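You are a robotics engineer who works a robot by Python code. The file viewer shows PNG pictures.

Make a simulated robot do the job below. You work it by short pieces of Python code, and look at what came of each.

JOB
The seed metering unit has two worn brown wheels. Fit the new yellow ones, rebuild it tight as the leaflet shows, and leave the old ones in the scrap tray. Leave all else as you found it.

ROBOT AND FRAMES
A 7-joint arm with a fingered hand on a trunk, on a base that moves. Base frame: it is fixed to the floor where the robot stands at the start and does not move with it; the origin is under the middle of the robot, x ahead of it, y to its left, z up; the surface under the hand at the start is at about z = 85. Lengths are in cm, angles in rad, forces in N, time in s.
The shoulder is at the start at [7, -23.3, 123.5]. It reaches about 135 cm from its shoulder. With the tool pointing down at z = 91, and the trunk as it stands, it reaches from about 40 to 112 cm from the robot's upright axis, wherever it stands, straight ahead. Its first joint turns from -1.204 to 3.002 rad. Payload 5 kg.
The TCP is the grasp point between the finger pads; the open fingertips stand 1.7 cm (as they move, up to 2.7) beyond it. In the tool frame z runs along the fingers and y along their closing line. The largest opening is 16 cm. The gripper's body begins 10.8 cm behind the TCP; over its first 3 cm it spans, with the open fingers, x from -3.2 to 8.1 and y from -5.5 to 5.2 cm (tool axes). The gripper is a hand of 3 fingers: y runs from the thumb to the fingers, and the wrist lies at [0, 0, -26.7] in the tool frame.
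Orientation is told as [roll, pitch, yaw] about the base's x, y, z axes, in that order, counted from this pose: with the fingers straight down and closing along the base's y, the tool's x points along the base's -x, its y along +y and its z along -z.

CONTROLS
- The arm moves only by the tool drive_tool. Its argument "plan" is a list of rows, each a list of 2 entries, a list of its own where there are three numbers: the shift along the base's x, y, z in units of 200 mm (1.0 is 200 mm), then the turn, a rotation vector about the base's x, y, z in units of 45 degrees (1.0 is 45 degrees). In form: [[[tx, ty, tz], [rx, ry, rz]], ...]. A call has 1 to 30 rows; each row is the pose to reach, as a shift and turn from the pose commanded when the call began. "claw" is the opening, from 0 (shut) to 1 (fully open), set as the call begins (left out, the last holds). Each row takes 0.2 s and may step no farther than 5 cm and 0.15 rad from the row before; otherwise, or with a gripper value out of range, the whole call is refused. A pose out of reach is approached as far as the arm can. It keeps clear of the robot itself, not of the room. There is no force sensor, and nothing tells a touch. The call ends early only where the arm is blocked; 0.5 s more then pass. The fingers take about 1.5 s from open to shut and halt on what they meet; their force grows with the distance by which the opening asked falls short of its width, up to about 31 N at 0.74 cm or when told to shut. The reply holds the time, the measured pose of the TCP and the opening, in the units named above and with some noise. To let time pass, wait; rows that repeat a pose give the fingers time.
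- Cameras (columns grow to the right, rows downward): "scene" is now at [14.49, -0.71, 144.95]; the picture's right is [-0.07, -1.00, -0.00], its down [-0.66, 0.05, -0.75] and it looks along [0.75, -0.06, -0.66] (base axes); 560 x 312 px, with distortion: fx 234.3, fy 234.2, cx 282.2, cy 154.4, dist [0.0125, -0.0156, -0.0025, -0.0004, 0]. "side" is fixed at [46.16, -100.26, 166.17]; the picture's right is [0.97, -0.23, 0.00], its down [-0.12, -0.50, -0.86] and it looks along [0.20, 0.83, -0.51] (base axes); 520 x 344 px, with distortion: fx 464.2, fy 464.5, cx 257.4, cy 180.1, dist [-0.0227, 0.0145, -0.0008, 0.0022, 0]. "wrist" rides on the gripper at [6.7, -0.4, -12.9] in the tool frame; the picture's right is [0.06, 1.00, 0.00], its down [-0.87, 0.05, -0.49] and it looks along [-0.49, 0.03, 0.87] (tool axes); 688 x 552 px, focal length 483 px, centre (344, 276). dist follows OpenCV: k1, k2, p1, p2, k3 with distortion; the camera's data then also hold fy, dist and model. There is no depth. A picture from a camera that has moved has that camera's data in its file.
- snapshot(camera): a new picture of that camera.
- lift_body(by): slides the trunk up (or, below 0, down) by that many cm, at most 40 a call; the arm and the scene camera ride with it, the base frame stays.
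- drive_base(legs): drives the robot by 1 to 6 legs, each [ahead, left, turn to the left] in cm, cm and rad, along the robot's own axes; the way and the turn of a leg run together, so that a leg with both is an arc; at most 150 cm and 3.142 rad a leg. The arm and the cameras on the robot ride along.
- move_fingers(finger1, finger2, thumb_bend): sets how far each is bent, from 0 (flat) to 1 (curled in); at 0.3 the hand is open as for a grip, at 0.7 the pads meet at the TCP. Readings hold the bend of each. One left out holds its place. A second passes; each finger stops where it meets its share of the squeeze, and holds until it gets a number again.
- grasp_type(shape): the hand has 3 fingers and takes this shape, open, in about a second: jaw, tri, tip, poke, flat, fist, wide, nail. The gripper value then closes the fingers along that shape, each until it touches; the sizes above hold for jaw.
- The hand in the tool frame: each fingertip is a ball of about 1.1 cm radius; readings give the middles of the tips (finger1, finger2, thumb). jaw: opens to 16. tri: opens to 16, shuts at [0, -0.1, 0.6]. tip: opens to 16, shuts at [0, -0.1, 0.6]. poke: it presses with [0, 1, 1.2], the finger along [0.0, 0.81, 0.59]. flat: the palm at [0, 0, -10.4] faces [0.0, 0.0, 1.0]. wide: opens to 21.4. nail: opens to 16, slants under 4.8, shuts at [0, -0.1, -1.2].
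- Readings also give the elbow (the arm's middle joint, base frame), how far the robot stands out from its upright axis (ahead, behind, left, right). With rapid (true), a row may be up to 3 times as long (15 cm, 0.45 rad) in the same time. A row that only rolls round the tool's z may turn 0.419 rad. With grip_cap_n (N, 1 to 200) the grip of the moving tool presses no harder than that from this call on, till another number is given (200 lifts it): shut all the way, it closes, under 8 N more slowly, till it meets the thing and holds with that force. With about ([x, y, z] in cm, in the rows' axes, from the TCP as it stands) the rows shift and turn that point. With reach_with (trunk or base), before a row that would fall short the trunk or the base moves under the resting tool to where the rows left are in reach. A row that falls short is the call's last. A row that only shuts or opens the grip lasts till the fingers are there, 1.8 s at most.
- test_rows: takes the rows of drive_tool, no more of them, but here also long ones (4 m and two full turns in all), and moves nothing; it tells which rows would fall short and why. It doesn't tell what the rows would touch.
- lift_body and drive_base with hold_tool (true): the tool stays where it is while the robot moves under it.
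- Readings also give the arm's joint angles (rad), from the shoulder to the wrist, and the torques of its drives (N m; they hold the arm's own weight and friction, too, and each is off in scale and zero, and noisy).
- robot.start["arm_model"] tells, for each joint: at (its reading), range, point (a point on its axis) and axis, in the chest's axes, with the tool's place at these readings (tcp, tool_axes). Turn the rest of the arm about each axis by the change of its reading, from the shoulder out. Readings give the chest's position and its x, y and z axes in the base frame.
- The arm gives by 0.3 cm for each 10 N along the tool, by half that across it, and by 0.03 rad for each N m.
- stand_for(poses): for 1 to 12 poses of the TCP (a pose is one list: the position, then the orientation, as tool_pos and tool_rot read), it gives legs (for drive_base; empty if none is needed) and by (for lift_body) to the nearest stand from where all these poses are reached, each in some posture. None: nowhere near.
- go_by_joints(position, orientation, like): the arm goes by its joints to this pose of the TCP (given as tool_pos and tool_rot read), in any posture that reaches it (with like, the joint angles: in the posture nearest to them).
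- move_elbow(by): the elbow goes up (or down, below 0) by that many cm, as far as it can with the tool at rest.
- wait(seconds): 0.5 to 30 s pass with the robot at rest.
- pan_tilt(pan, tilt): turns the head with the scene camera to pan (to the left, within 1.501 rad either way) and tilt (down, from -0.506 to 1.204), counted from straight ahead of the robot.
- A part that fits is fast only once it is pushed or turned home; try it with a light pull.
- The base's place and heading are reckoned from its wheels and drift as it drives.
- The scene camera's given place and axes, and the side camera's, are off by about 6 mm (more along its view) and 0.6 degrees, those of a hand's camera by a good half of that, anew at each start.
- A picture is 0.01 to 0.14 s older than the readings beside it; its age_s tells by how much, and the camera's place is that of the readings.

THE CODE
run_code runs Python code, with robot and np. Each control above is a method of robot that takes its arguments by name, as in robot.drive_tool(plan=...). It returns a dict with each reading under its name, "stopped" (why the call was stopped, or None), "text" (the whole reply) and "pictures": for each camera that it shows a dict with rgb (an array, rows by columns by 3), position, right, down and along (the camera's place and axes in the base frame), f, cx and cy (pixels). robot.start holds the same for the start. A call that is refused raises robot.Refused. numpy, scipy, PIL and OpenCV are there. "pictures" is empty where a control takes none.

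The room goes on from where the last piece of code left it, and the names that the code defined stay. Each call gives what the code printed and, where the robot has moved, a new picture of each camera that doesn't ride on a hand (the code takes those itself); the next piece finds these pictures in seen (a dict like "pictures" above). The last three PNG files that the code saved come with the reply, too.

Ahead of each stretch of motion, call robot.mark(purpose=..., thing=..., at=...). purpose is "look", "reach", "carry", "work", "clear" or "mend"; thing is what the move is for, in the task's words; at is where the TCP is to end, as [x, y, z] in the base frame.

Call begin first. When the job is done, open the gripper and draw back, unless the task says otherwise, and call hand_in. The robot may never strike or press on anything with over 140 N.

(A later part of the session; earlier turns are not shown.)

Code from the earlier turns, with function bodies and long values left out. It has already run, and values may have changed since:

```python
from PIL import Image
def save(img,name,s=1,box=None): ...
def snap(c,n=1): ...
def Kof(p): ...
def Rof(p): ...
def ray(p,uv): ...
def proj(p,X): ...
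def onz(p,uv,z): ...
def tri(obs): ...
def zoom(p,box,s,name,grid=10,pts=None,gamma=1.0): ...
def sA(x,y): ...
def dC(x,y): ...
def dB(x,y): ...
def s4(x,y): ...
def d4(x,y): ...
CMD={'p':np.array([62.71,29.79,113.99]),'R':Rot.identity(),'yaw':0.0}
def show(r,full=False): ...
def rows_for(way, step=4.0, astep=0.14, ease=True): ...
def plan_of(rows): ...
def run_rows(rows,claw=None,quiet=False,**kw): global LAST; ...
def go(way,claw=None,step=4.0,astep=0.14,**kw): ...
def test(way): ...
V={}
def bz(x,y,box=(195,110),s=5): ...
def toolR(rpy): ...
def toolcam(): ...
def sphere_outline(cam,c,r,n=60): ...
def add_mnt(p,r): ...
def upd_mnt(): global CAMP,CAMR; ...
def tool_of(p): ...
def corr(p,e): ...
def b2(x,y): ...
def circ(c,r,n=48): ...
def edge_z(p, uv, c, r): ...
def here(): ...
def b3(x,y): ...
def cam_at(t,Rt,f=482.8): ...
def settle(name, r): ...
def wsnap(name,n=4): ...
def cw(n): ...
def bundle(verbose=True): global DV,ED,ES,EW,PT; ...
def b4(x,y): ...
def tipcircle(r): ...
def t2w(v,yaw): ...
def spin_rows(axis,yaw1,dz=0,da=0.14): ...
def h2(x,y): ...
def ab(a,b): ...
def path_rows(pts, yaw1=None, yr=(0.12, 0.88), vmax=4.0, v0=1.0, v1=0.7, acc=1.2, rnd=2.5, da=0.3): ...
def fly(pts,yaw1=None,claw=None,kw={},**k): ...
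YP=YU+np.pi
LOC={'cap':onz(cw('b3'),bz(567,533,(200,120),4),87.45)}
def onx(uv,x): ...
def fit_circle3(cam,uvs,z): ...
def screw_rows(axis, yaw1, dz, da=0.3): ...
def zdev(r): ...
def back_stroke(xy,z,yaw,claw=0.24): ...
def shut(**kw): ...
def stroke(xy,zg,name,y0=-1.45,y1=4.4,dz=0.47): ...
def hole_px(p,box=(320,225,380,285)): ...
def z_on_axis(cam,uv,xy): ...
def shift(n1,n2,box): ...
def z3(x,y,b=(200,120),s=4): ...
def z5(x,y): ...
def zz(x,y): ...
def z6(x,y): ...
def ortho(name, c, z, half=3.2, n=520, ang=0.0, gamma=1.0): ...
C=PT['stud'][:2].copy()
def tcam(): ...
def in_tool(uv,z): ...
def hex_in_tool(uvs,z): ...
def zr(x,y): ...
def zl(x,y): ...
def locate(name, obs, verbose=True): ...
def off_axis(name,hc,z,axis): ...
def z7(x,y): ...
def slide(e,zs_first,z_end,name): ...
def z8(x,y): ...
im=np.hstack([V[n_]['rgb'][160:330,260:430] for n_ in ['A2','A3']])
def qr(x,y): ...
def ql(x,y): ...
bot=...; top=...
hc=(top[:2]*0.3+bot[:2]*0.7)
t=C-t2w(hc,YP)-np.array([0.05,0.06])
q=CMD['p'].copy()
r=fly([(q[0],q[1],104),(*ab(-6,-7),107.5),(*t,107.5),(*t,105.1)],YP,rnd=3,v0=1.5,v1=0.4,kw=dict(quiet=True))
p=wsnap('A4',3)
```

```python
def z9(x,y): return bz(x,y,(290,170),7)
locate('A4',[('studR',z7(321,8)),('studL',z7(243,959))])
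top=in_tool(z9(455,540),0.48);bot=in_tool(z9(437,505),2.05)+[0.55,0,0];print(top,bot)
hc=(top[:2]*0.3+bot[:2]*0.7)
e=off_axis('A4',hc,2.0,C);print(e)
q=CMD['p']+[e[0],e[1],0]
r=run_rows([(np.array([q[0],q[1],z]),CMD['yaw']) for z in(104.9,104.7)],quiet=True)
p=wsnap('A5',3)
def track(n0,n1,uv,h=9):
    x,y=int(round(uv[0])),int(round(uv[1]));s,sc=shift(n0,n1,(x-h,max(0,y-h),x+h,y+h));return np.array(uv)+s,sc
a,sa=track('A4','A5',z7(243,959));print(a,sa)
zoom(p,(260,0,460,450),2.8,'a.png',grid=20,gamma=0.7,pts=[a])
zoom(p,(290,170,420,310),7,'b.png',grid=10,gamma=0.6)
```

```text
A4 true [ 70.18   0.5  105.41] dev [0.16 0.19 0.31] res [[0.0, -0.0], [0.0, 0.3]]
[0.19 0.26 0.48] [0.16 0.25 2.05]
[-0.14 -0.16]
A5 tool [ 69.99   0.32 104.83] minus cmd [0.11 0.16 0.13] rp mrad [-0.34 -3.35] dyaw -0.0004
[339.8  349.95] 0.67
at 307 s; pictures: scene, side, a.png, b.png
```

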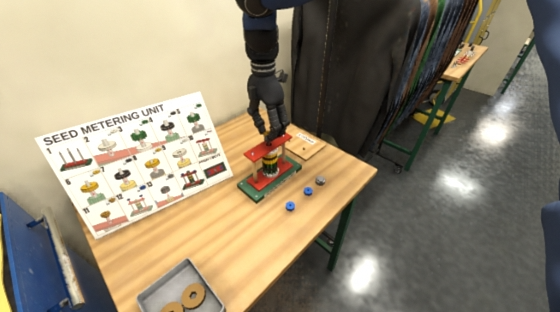

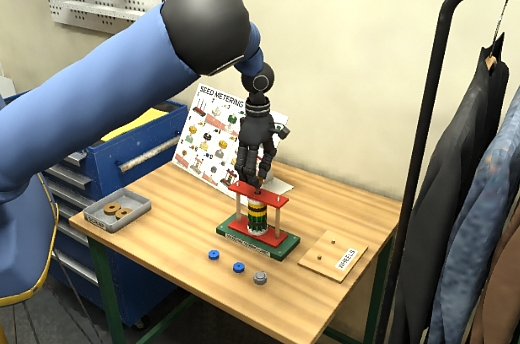

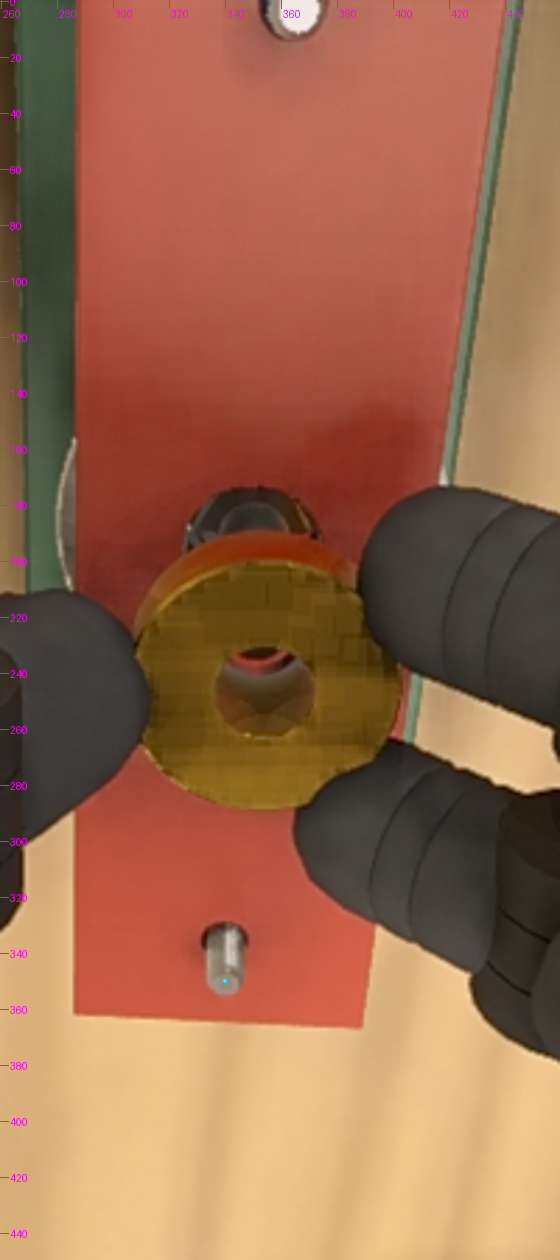

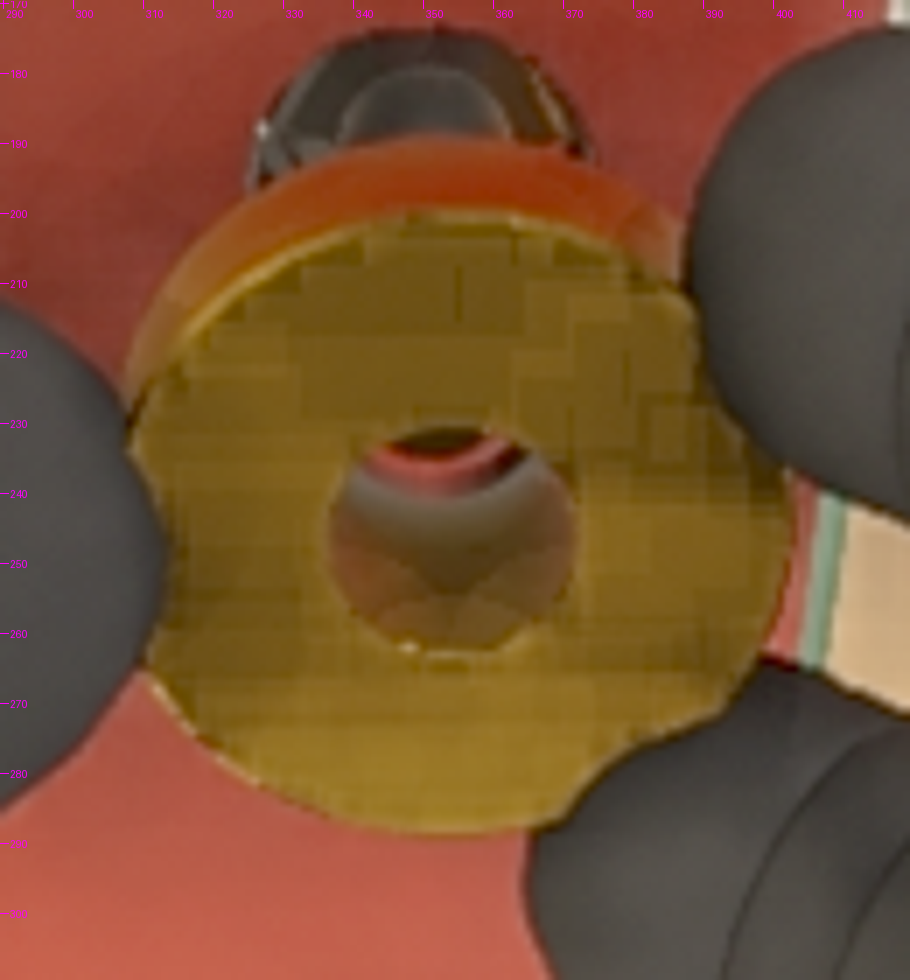

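```python
locate('A5',[('studR',z7(295,13)),('studL',z7(224,983))])
e=off_axis('A5',hc,2.0,C);print(e)
q=CMD['p']+[e[0]*0.7,e[1]*0.7,0]
r=run_rows([(np.array([q[0],q[1],z]),CMD['yaw']) for z in(104.5,104.25,104.0,103.7)],quiet=True);d=zdev(r);print(r['tool_pos'],d)
p=wsnap('A6',2)
if d<0.35:
    r=run_rows([(np.array([q[0],q[1],z]),CMD['yaw']) for z in(103.2,102.7,102.3,102.05,101.88)],quiet=True);d=zdev(r);print(r['tool_pos'],d)
p=wsnap('A7',2)
im=np.hstack([V[n_]['rgb'][160:330,260:430] for n_ in ['A6','A7']])
zoom(im,(0,0,340,170),4.4,'a.png',grid=20,gamma=0.6)
```

```text
A5 true [ 70.     0.26 104.87] dev [0.12 0.11 0.17] res [[0.3, -0.2], [-0.3, 0.2]]
[0.05 0.08]
[70.06, 0.24, 103.88] 0.2519599533257946
A6 tool [ 70.01   0.29 103.95] minus cmd [0.1  0.08 0.25] rp mrad [-0.34 -5.25] dyaw -0.0012
[70.06, 0.23, 102.1] 0.26493031055541394
A7 tool [ 70.02   0.24 102.14] minus cmd [0.11 0.04 0.26] rp mrad [-0.82 -3.49] dyaw 0.0013
at 309 s; pictures: scene, side, a.png
```

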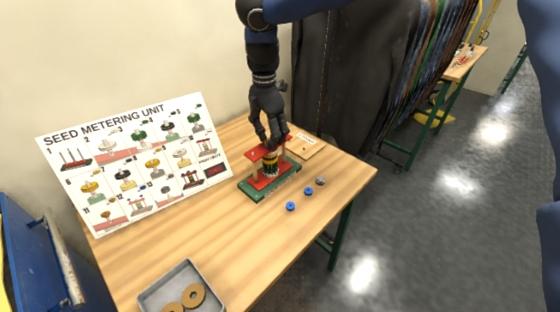

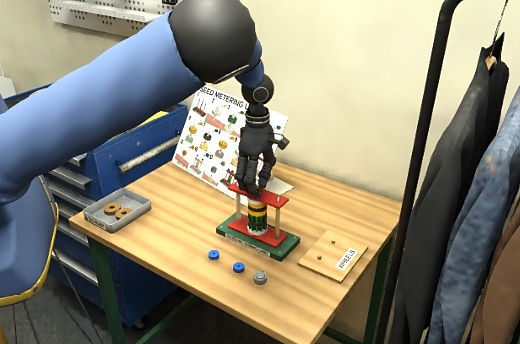

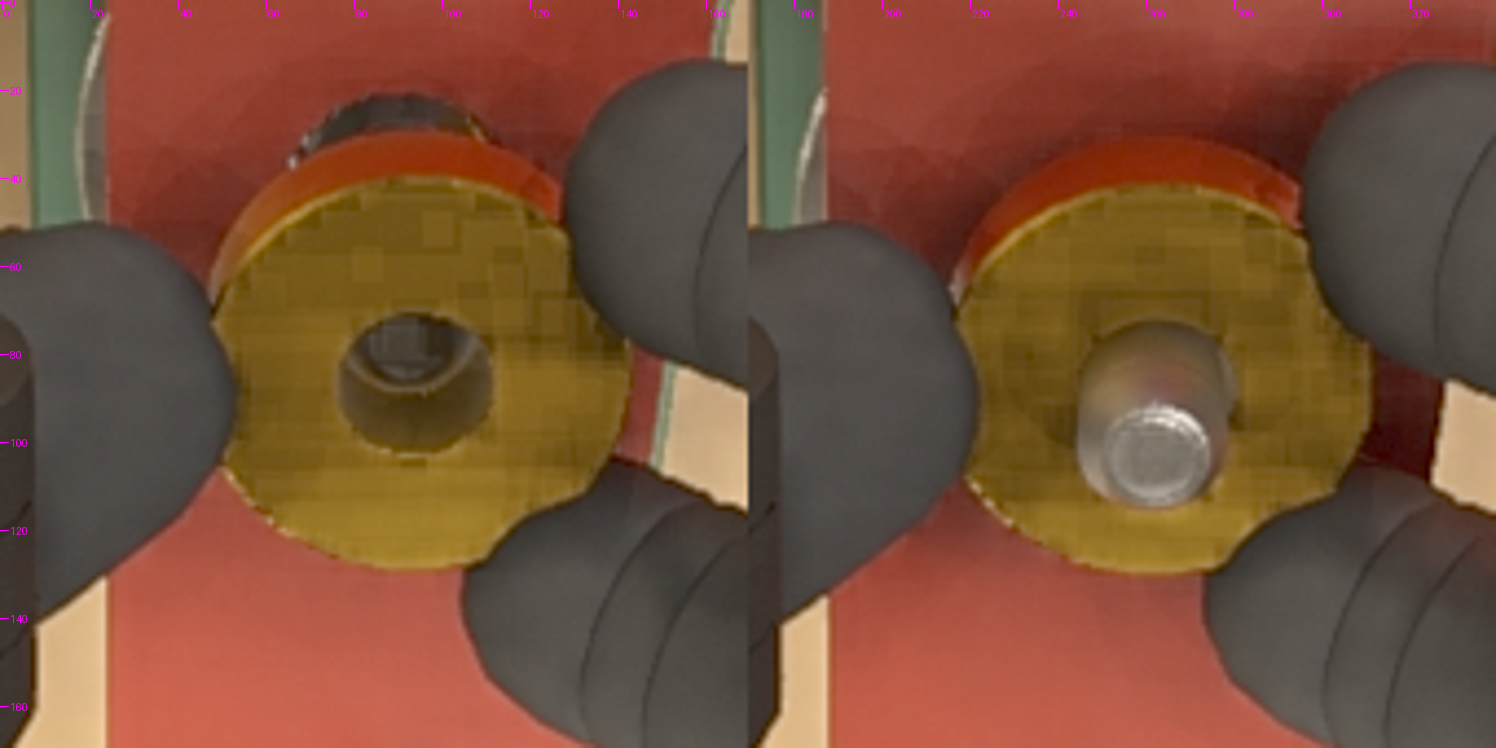

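```python
robot.mark(purpose='clear',thing='brass bush',at=[*C,102.2])
r=run_rows([(CMD['p']+[0,0,0.05],CMD['yaw'])]*4,claw=0.26,quiet=True);show(r)
p=wsnap('A8',3)
im=np.hstack([V[n_]['rgb'][160:330,260:430] for n_ in ['j1','A8']])
zoom(im,(0,0,340,170),4.4,'a.png',grid=20,gamma=0.6)
zoom(snap('scene',6),(245,115,295,160),18,'b.png',grid=5,gamma=0.8)
```

```text
t 311.1 pos [70.08, 0.23, 102.08] rot [-0.001, -0.004, 2.295] w 4.14 stop None | cmd [ 69.91   0.21 101.93] 2.297
   tips [[1.51, 3.07, 0.58], [-1.51, 3.03, 0.64], [-0.01, -3.22, 0.45]] q [2.136, 0.325, -2.016, 1.892, -1.164, 0.426, -0.761]
A8 tool [ 70.03   0.24 102.13] minus cmd [0.12 0.03 0.2 ] rp mrad [-0.64 -3.2 ] dyaw 0.0001
at 311 s; pictures: scene, side, a.png, b.png
```

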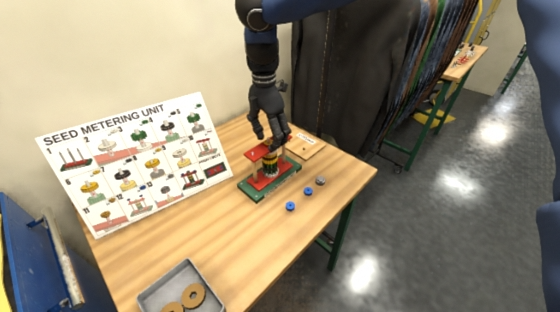

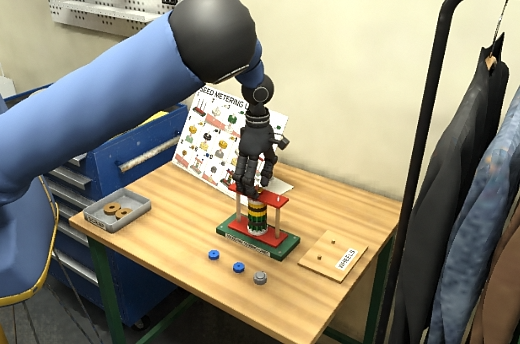

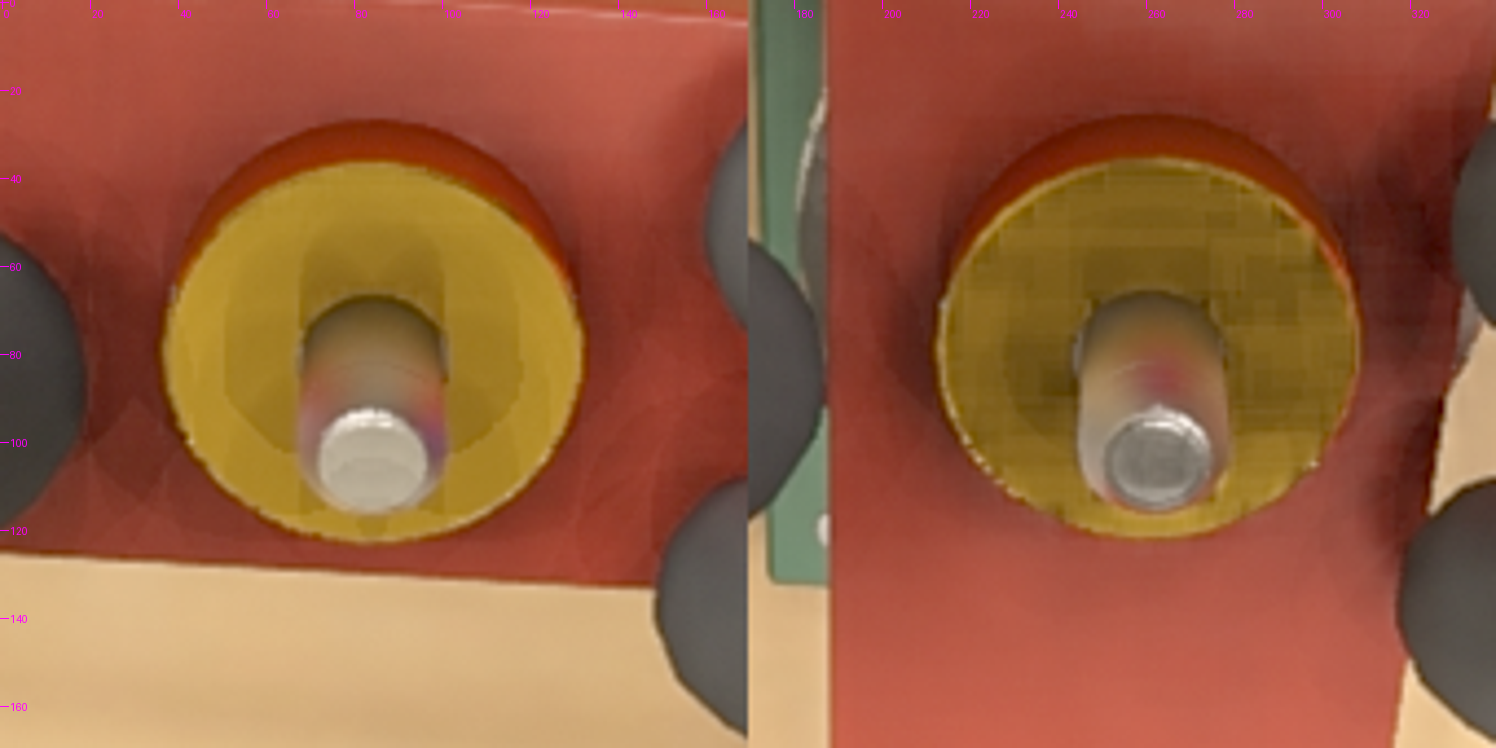

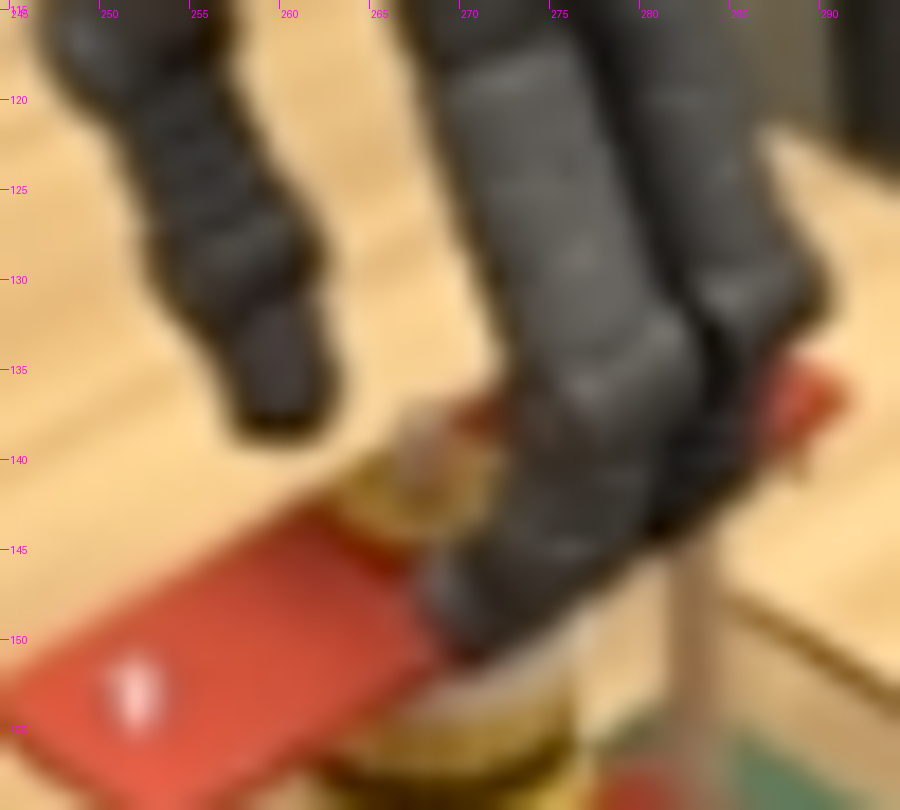

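```python
q=CMD['p'].copy();t=PT['pnL'][:2]-np.array([0.05,0.1])
robot.mark(purpose='reach',thing='left blue nut',at=[*t,87.05])
r=fly([(q[0],q[1],106.5),(*t,104.5),(*t,86.92)],YP,claw=0.28,rnd=2.5,v1=0.4,kw=dict(quiet=True));show(r);print(zdev(r))
p=wsnap('B1',3);print(hole_px(p))
zoom(p,(220,140,480,350),4,'a.png',grid=20,gamma=0.6)
```

```text
t 314.0 pos [56.63, -5.6, 87.05] rot [-0.001, -0.004, 2.295] w 4.52 stop None | cmd [56.61 -5.69 86.92] 2.297
   tips [[1.46, 3.35, 0.65], [-1.52, 3.35, 0.63], [-0.02, -3.38, 0.52]] q [1.969, 0.429, -2.073, 2.232, -1.096, 0.091, -0.562]
0.15532257908564873
B1 tool [56.67 -5.57 87.08] minus cmd [0.06 0.13 0.16] rp mrad [-0.37 -4.27] dyaw -0.0008
[346.5 254.5]
at 314 s; pictures: scene, side, a.png
```

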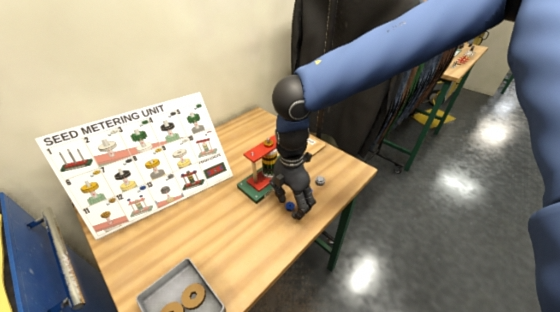

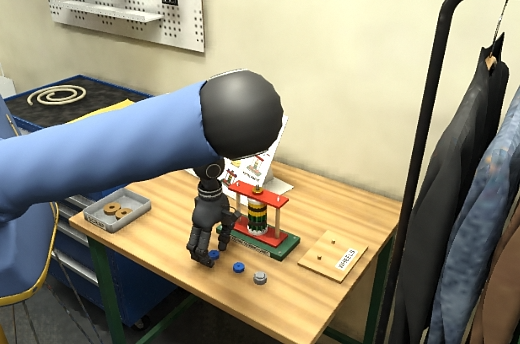

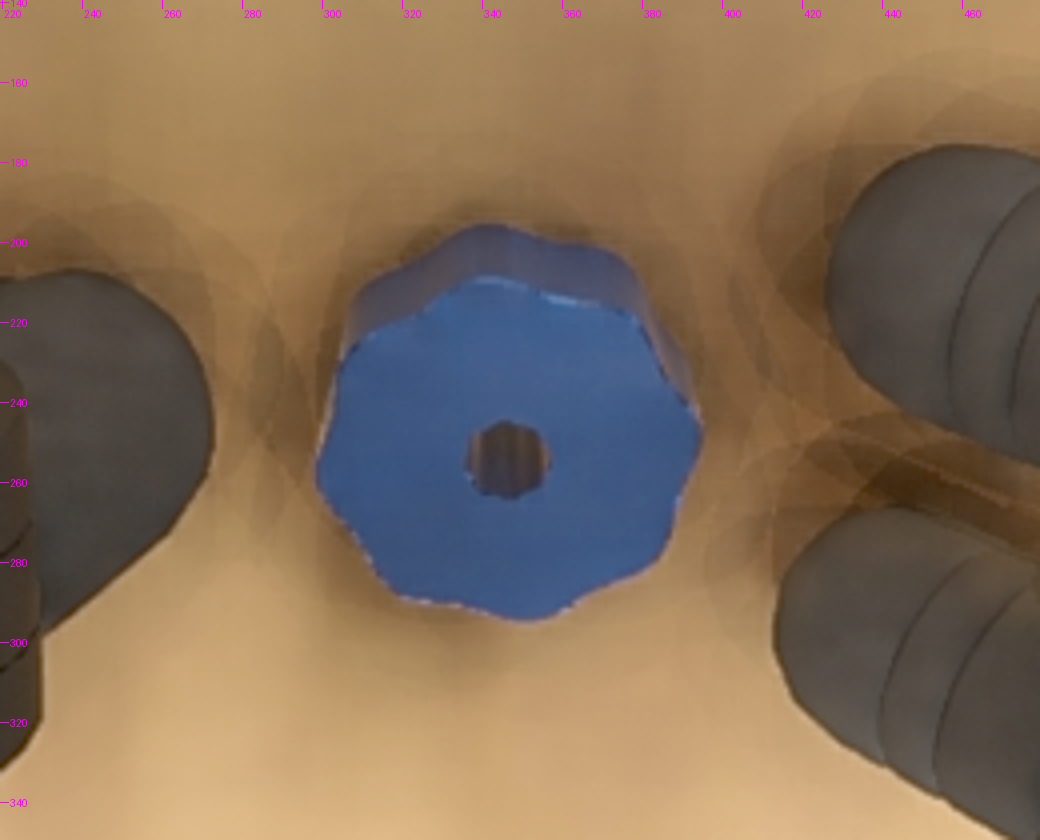

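```python
r=run_rows([(CMD['p'].copy(),CMD['yaw'])]*5,claw=0.0,quiet=True,grip_cap_n=20);show(r);print(tipcircle(r))
p=wsnap('B2',3)
assert 2.15<tipcircle(r)[1]<2.55
SL=PT['studL'];hc=in_tool(hole_px(p),0.4)[:2];print(hc)
robot.mark(purpose='carry',thing='left blue nut',at=[SL[0],SL[1],102.6])
yawI=4.62;t=SL[:2]-t2w(hc,yawI)-np.array([0.05,0.08])
q=CMD['p'].copy()
r=fly([(q[0],q[1],108),(*t,109),(*t,108)],yawI,yr=(0.1,0.97),rnd=5,v0=0.4,acc=0.8,v1=0.6,da=0.148,kw=dict(quiet=True));show(r,True);print(tipcircle(r))
p=wsnap('B3',4);save(p['rgb'],'w.png',2)
im=np.hstack([V[n_]['rgb'][160:330,260:430] for n_ in ['B2','B3']])
zoom(im,(0,0,340,170),4.4,'a.png',grid=20,gamma=0.6)
```

```text
t 316.3 pos [56.64, -5.61, 87.07] rot [-0.001, -0.004, 2.295] w 1.93 stop None | cmd [56.61 -5.69 86.92] 2.297
   tips [[1.51, 2.13, 0.6], [-1.44, 2.26, 0.62], [-0.08, -1.95, 0.5]] q [1.97, 0.429, -2.073, 2.232, -1.096, 0.091, -0.562]
(array([-0.04,  0.39]), np.float64(2.3363321501372076))
B2 tool [56.68 -5.57 87.09] minus cmd [0.08 0.12 0.17] rp mrad [-0.42 -4.21] dyaw -0.0008
[-0.05  0.49]
t 320.8 pos [65.26, 5.0, 108.13] rot [-0.001, -0.001, -1.671] w 1.89 stop None | cmd [ 65.14   4.93 108.  ] 4.62
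   tips [[1.48, 1.97, 0.68], [-1.44, 2.26, 0.62], [-0.01, -1.91, 0.46]] q [2.304, 0.237, -2.053, 1.944, -1.045, 0.555, -2.932]
   tq [44.73, 4.41, 12.99, -9.22, 0.25, -0.04, -0.87] chest [0.57, -0.37, 123.4] elbow [49.2, -33.66, 159.13]
(array([-0.15,  0.37]), np.float64(2.285576170320056))
B3 tool [ 65.21   4.95 108.24] minus cmd [0.07 0.03 0.24] rp mrad [ 0.42 -0.33] dyaw -0.0064
at 321 s; pictures: scene, side, w.png, a.png
```

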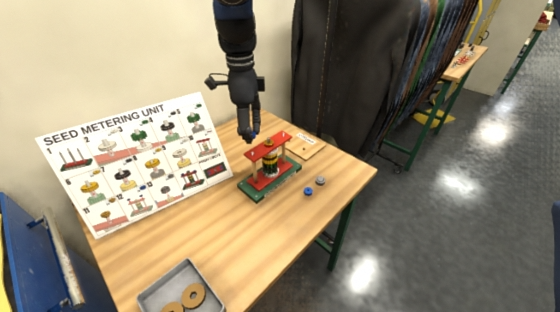

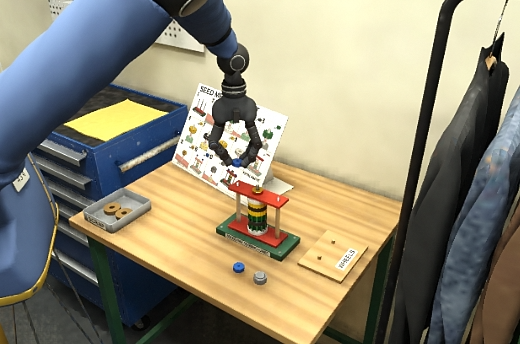

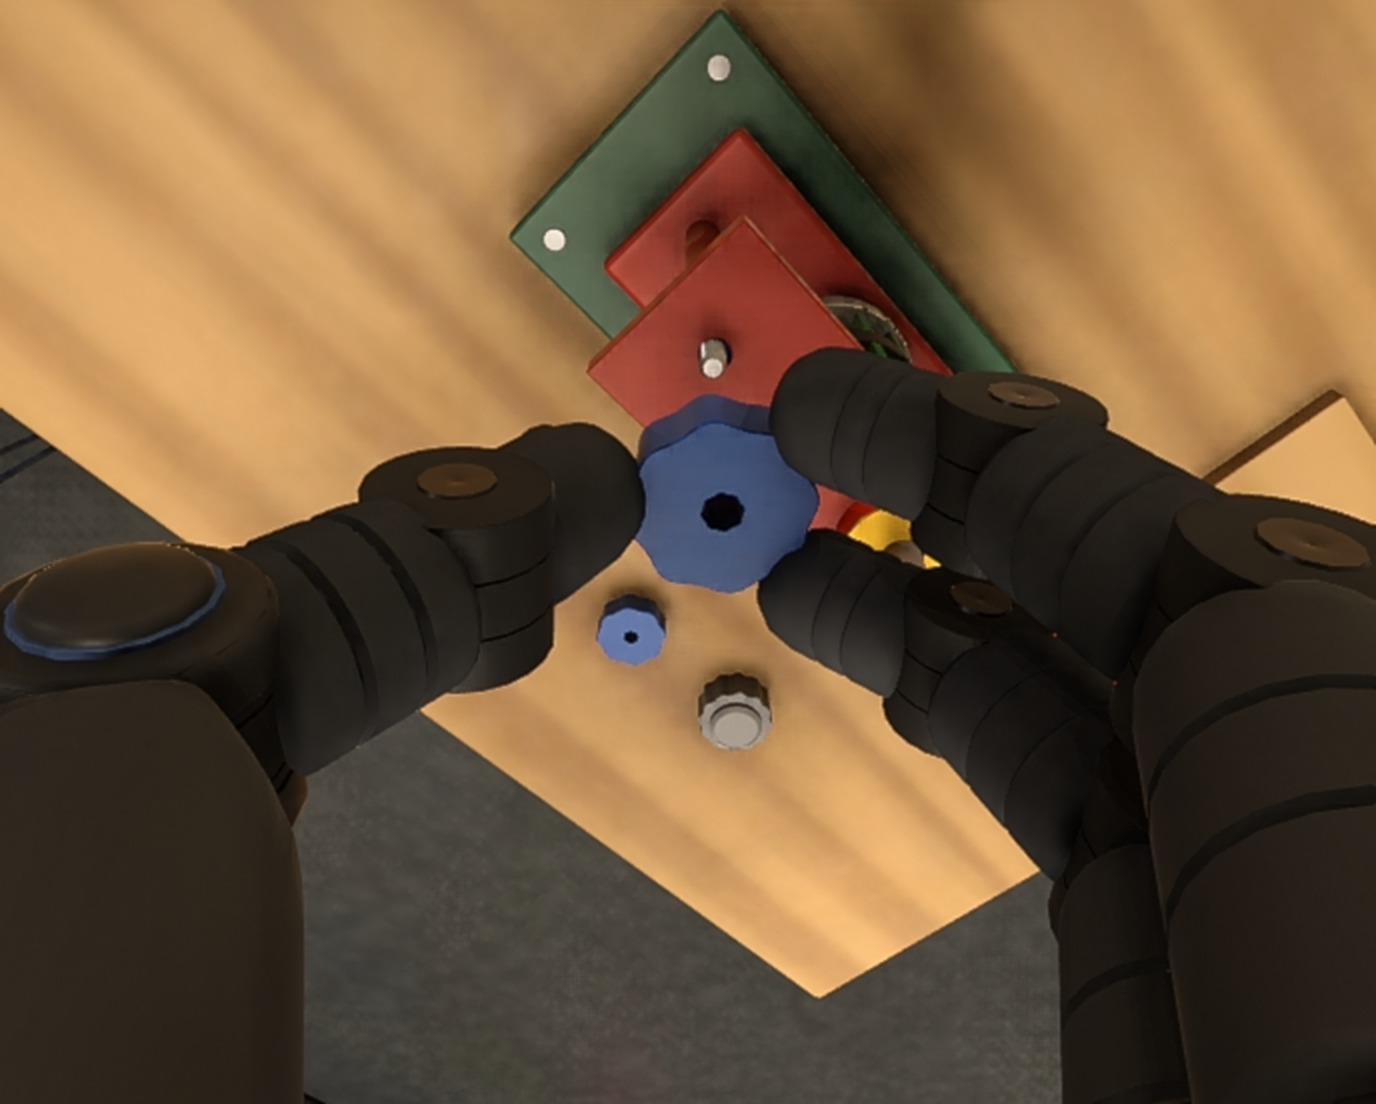

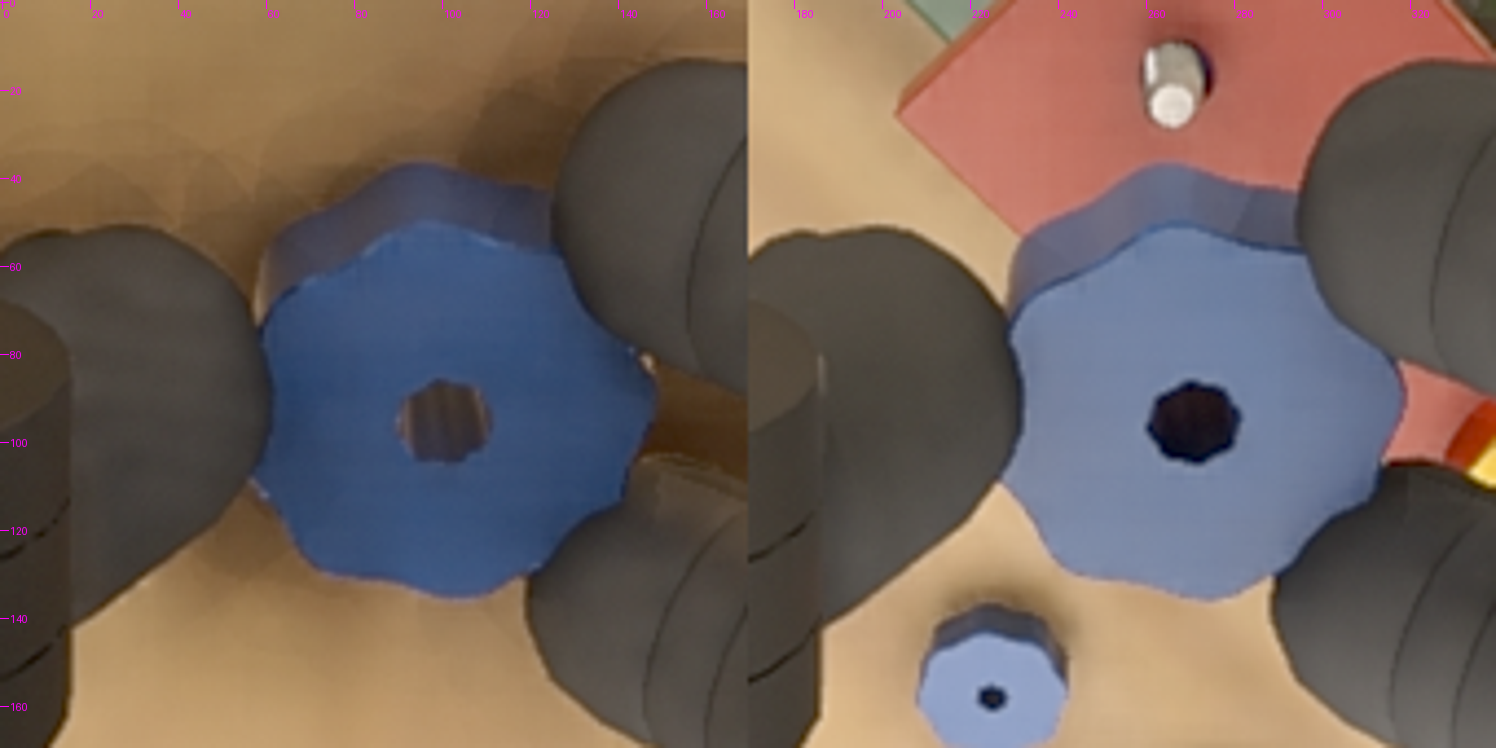

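```python
locate('B3',[('studL',qr(1171,105)),('scrBL',h2(718,67)),('scrFL',h2(554,240)),('pnR',qr(992,698))])
PT['cFL']=onz(cw('B3'),qr(896,114),100.2);PT['cBL']=onz(cw('B3'),h2(746,222),100.2);print(PT['cFL'],PT['cBL'],PT['plFL'],PT['plBL'])
LOC['cap']=onz(cw('B3'),h2(735,727),87.36);print(LOC['cap'])
hc=in_tool(qr(1193,422),0.4)[:2];print(hc)
e=off_axis('B3',hc,2.0,SL);print(e)
q=CMD['p']+[e[0],e[1],0]
r=fly([(q[0],q[1],103.4)],yawI,v1=0.3,vmax=1.5,kw=dict(quiet=True))
p=wsnap('B4',4)
zoom(p,(220,30,480,310),4.5,'a.png',grid=20,gamma=0.7,pts=proj(cw('B4'),[PT['cFL'],PT['cBL'],PT['scrFL'],PT['scrBL']]))
```

```text
B3 true [ 65.21   4.95 108.24] dev [0.07 0.03 0.24] res [[-0.0, -0.2], [0.2, 0.1], [0.3, 0.0], [-0.5, 0.3]]
[ 62.9    4.56 100.2 ] [ 66.46   7.66 100.2 ] [ 62.8    4.56 100.19] [ 66.33   7.72 100.17]
[ 66.51 -16.42  87.36]
[-0.05  0.46]
[0.   0.05]
B4 tool [ 65.24   5.01 103.49] minus cmd [0.09 0.03 0.09] rp mrad [-0.77 -0.75] dyaw 0.0026
at 322 s; pictures: scene, side, a.png
```

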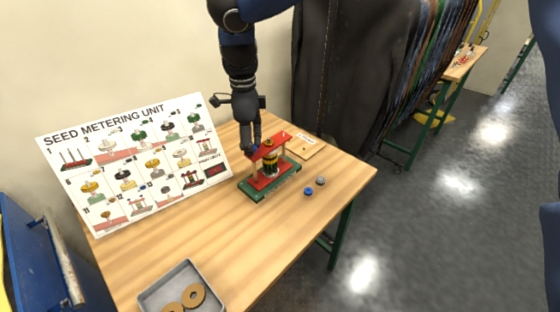

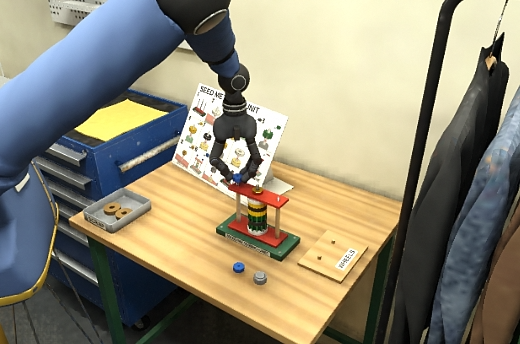

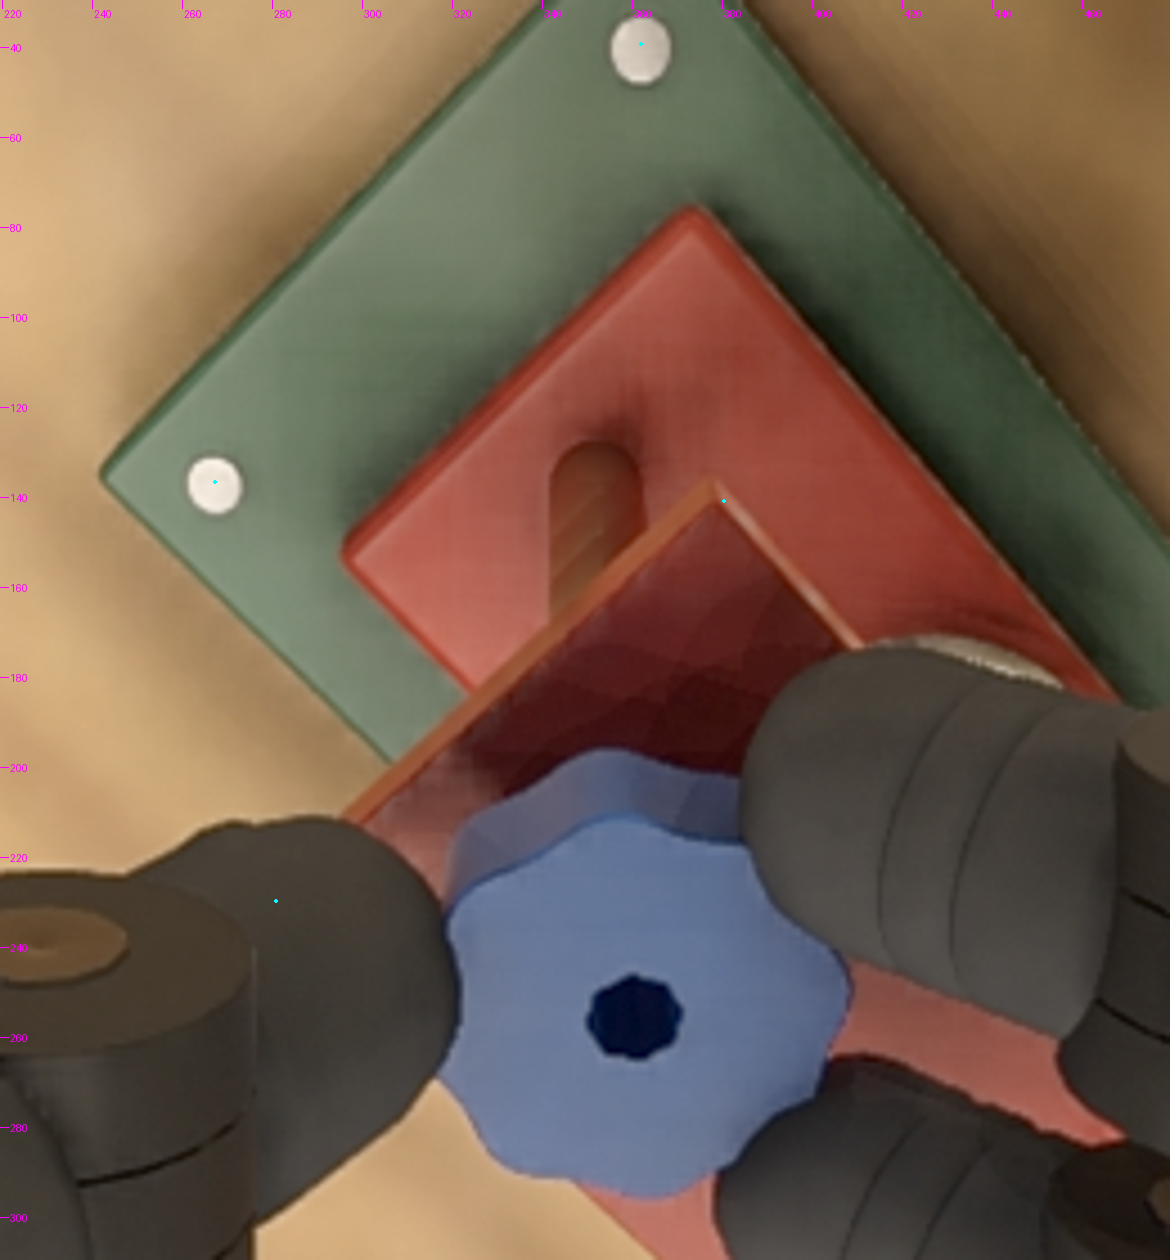

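```python
def zA(x,y): return bz(x,y,(220,30),4.5)
locate('B4',[('scrBL',zA(641,50)),('scrFL',zA(214,486)),('cBL',zA(720,503))])
hc=in_tool(zA(634,1017),0.4)[:2]
e=off_axis('B4',hc,2.0,SL);print(hc,e)
q=CMD['p']+[e[0]*0.8,e[1]*0.8,0]
r=run_rows([(np.array([q[0],q[1],z]),CMD['yaw']) for z in(103.25,103.05,102.85,102.65)],quiet=True);d=zdev(r);print(r['tool_pos'],d)
p=wsnap('B5',3)
zoom(p,(220,30,480,310),4.5,'a.png',grid=20,gamma=0.6)
zoom(snap('side',6),(215,160,265,200),16,'b.png',grid=5,gamma=0.7)
```

```text
B4 true [ 65.26   5.04 103.5 ] dev [0.12 0.06 0.1 ] res [[-0.3, -0.5], [-0.0, -0.2], [0.3, 0.4]]
[-0.06  0.45] [-0.03 -0.04]
[65.26, 5.04, 102.85] 0.20407800944632015
B5 tool [ 65.23   5.02 102.85] minus cmd [0.11 0.07 0.2 ] rp mrad [0.62 0.92] dyaw 0.0022
at 323 s; pictures: scene, side, a.png, b.png
```

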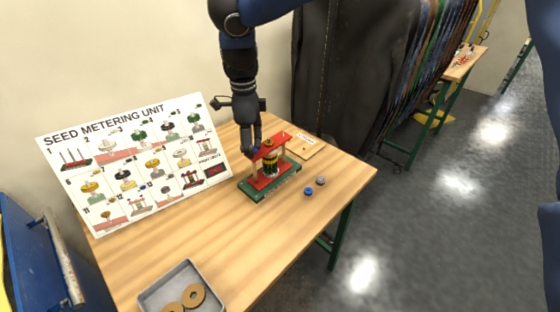

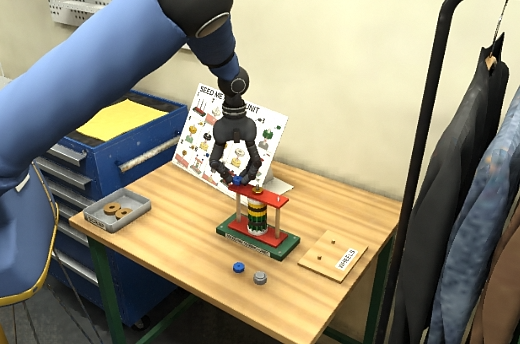

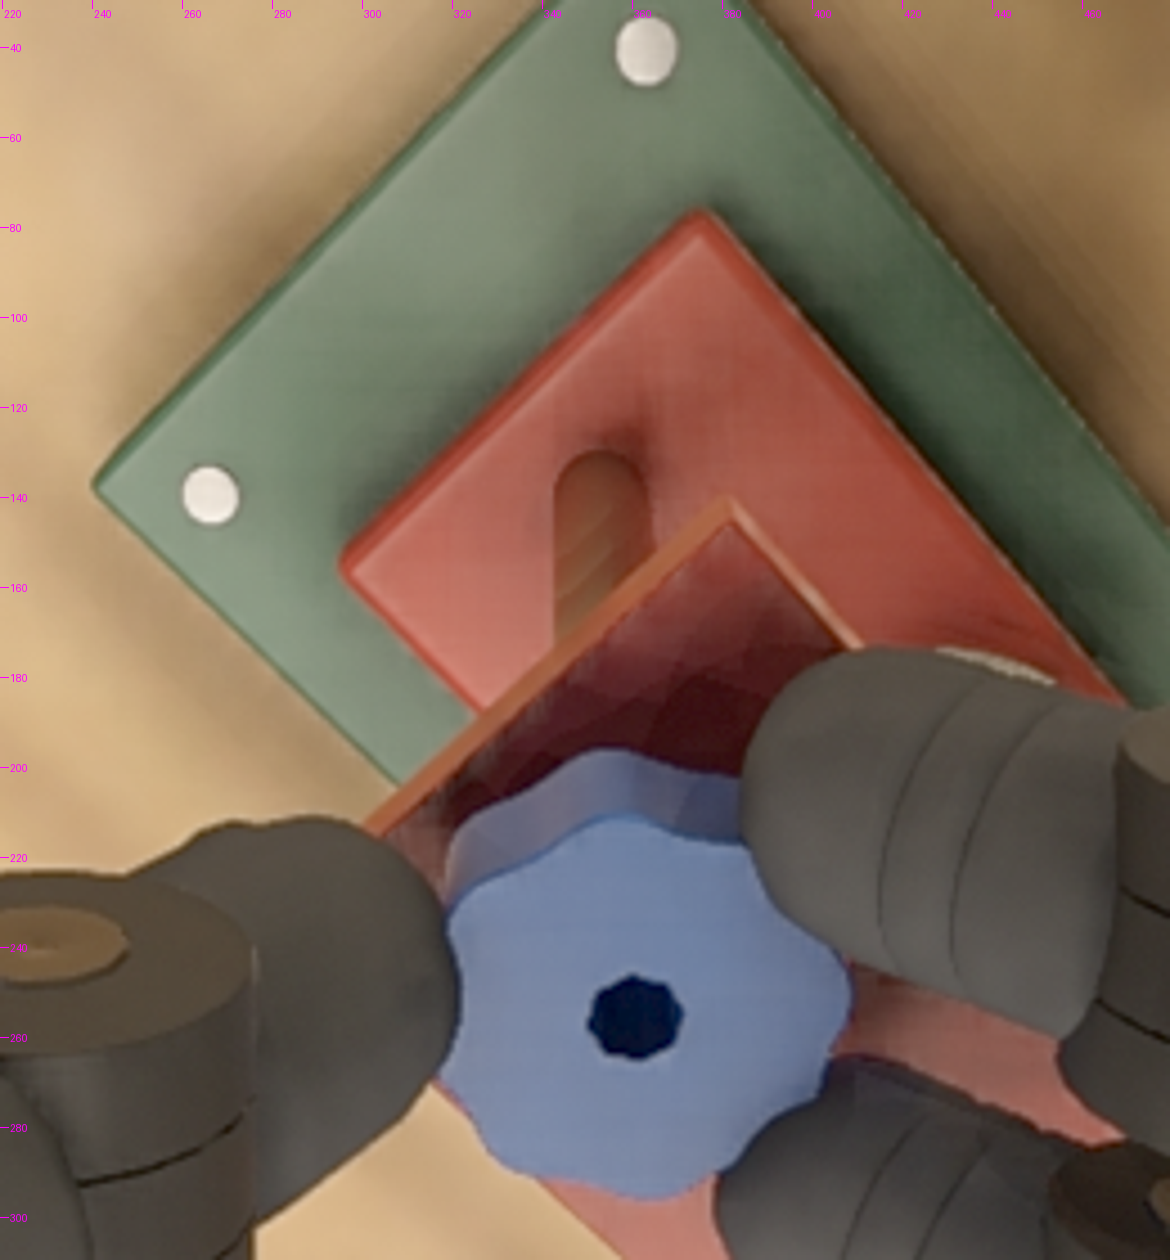

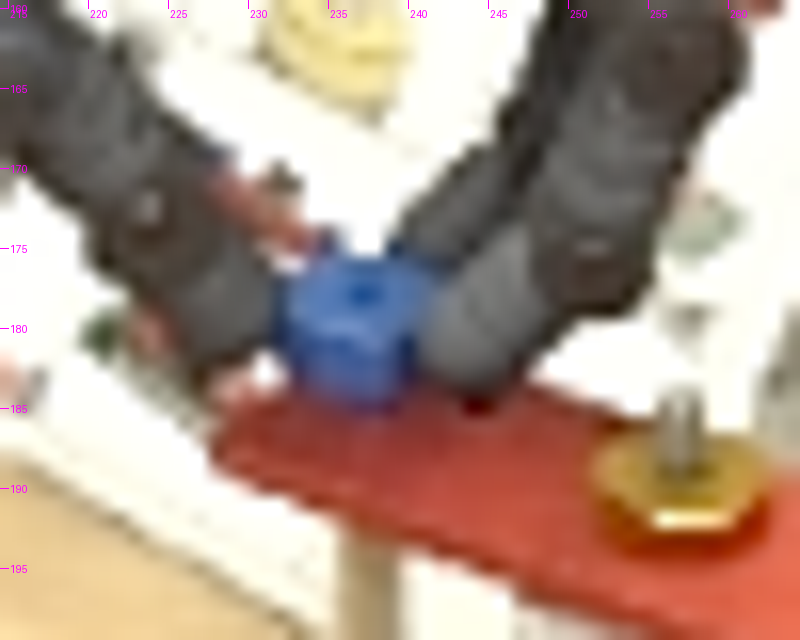

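```python
robot.mark(purpose='work',thing='left blue nut',at=[SL[0],SL[1],102.2])
q=CMD['p'].copy()
r=run_rows([(np.array([q[0],q[1],z]),CMD['yaw']) for z in(102.45,102.28)],quiet=True);d=zdev(r);print(r['tool_pos'],d)
p=wsnap('B6',2)
AX=CMD['p'][:2]+t2w(hc,CMD['yaw']);print(AX)
r=run_rows(screw_rows(AX,-1.15,-0.1,da=0.28),quiet=True);show(r,True);print(zdev(r),tipcircle(r))
p=wsnap('B7',3)
im=np.hstack([V[n_]['rgb'][160:330,260:430] for n_ in ['B6','B7']])
zoom(im,(0,0,340,170),4.4,'a.png',grid=20,gamma=0.6)
zoom(snap('side',6),(215,160,265,200),16,'b.png',grid=5,gamma=0.7)
```

```text
[65.33, 4.85, 102.5] 0.3205580200074962
B6 tool [ 65.25   4.99 102.6 ] minus cmd [0.13 0.04 0.32] rp mrad [1.25 1.21] dyaw 0.0033
[65.56  4.85]
t 328.4 pos [65.3, 4.73, 102.4] rot [0.005, 0.003, -1.151] w 1.88 stop None | cmd [ 65.13   4.72 102.18] -1.15
   tips [[1.48, 1.97, 0.68], [-1.47, 2.01, 0.59], [-0.03, -1.86, 0.51]] q [2.073, 0.295, -1.873, 1.953, -1.25, 0.382, 2.8]
   tq [46.2, 2.3, 13.72, -6.31, -0.48, 0.7, -1.06] chest [0.6, -0.34, 123.43] elbow [55.5, -36.11, 148.95]
0.25495482259066193 (array([-0.02,  0.35]), np.float64(2.2076807128140605))
B7 tool [ 65.25   4.73 102.43] minus cmd [0.12 0.01 0.25] rp mrad [6.04 2.47] dyaw -0.0017
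at 328 s; pictures: scene, side, a.png, b.png
```

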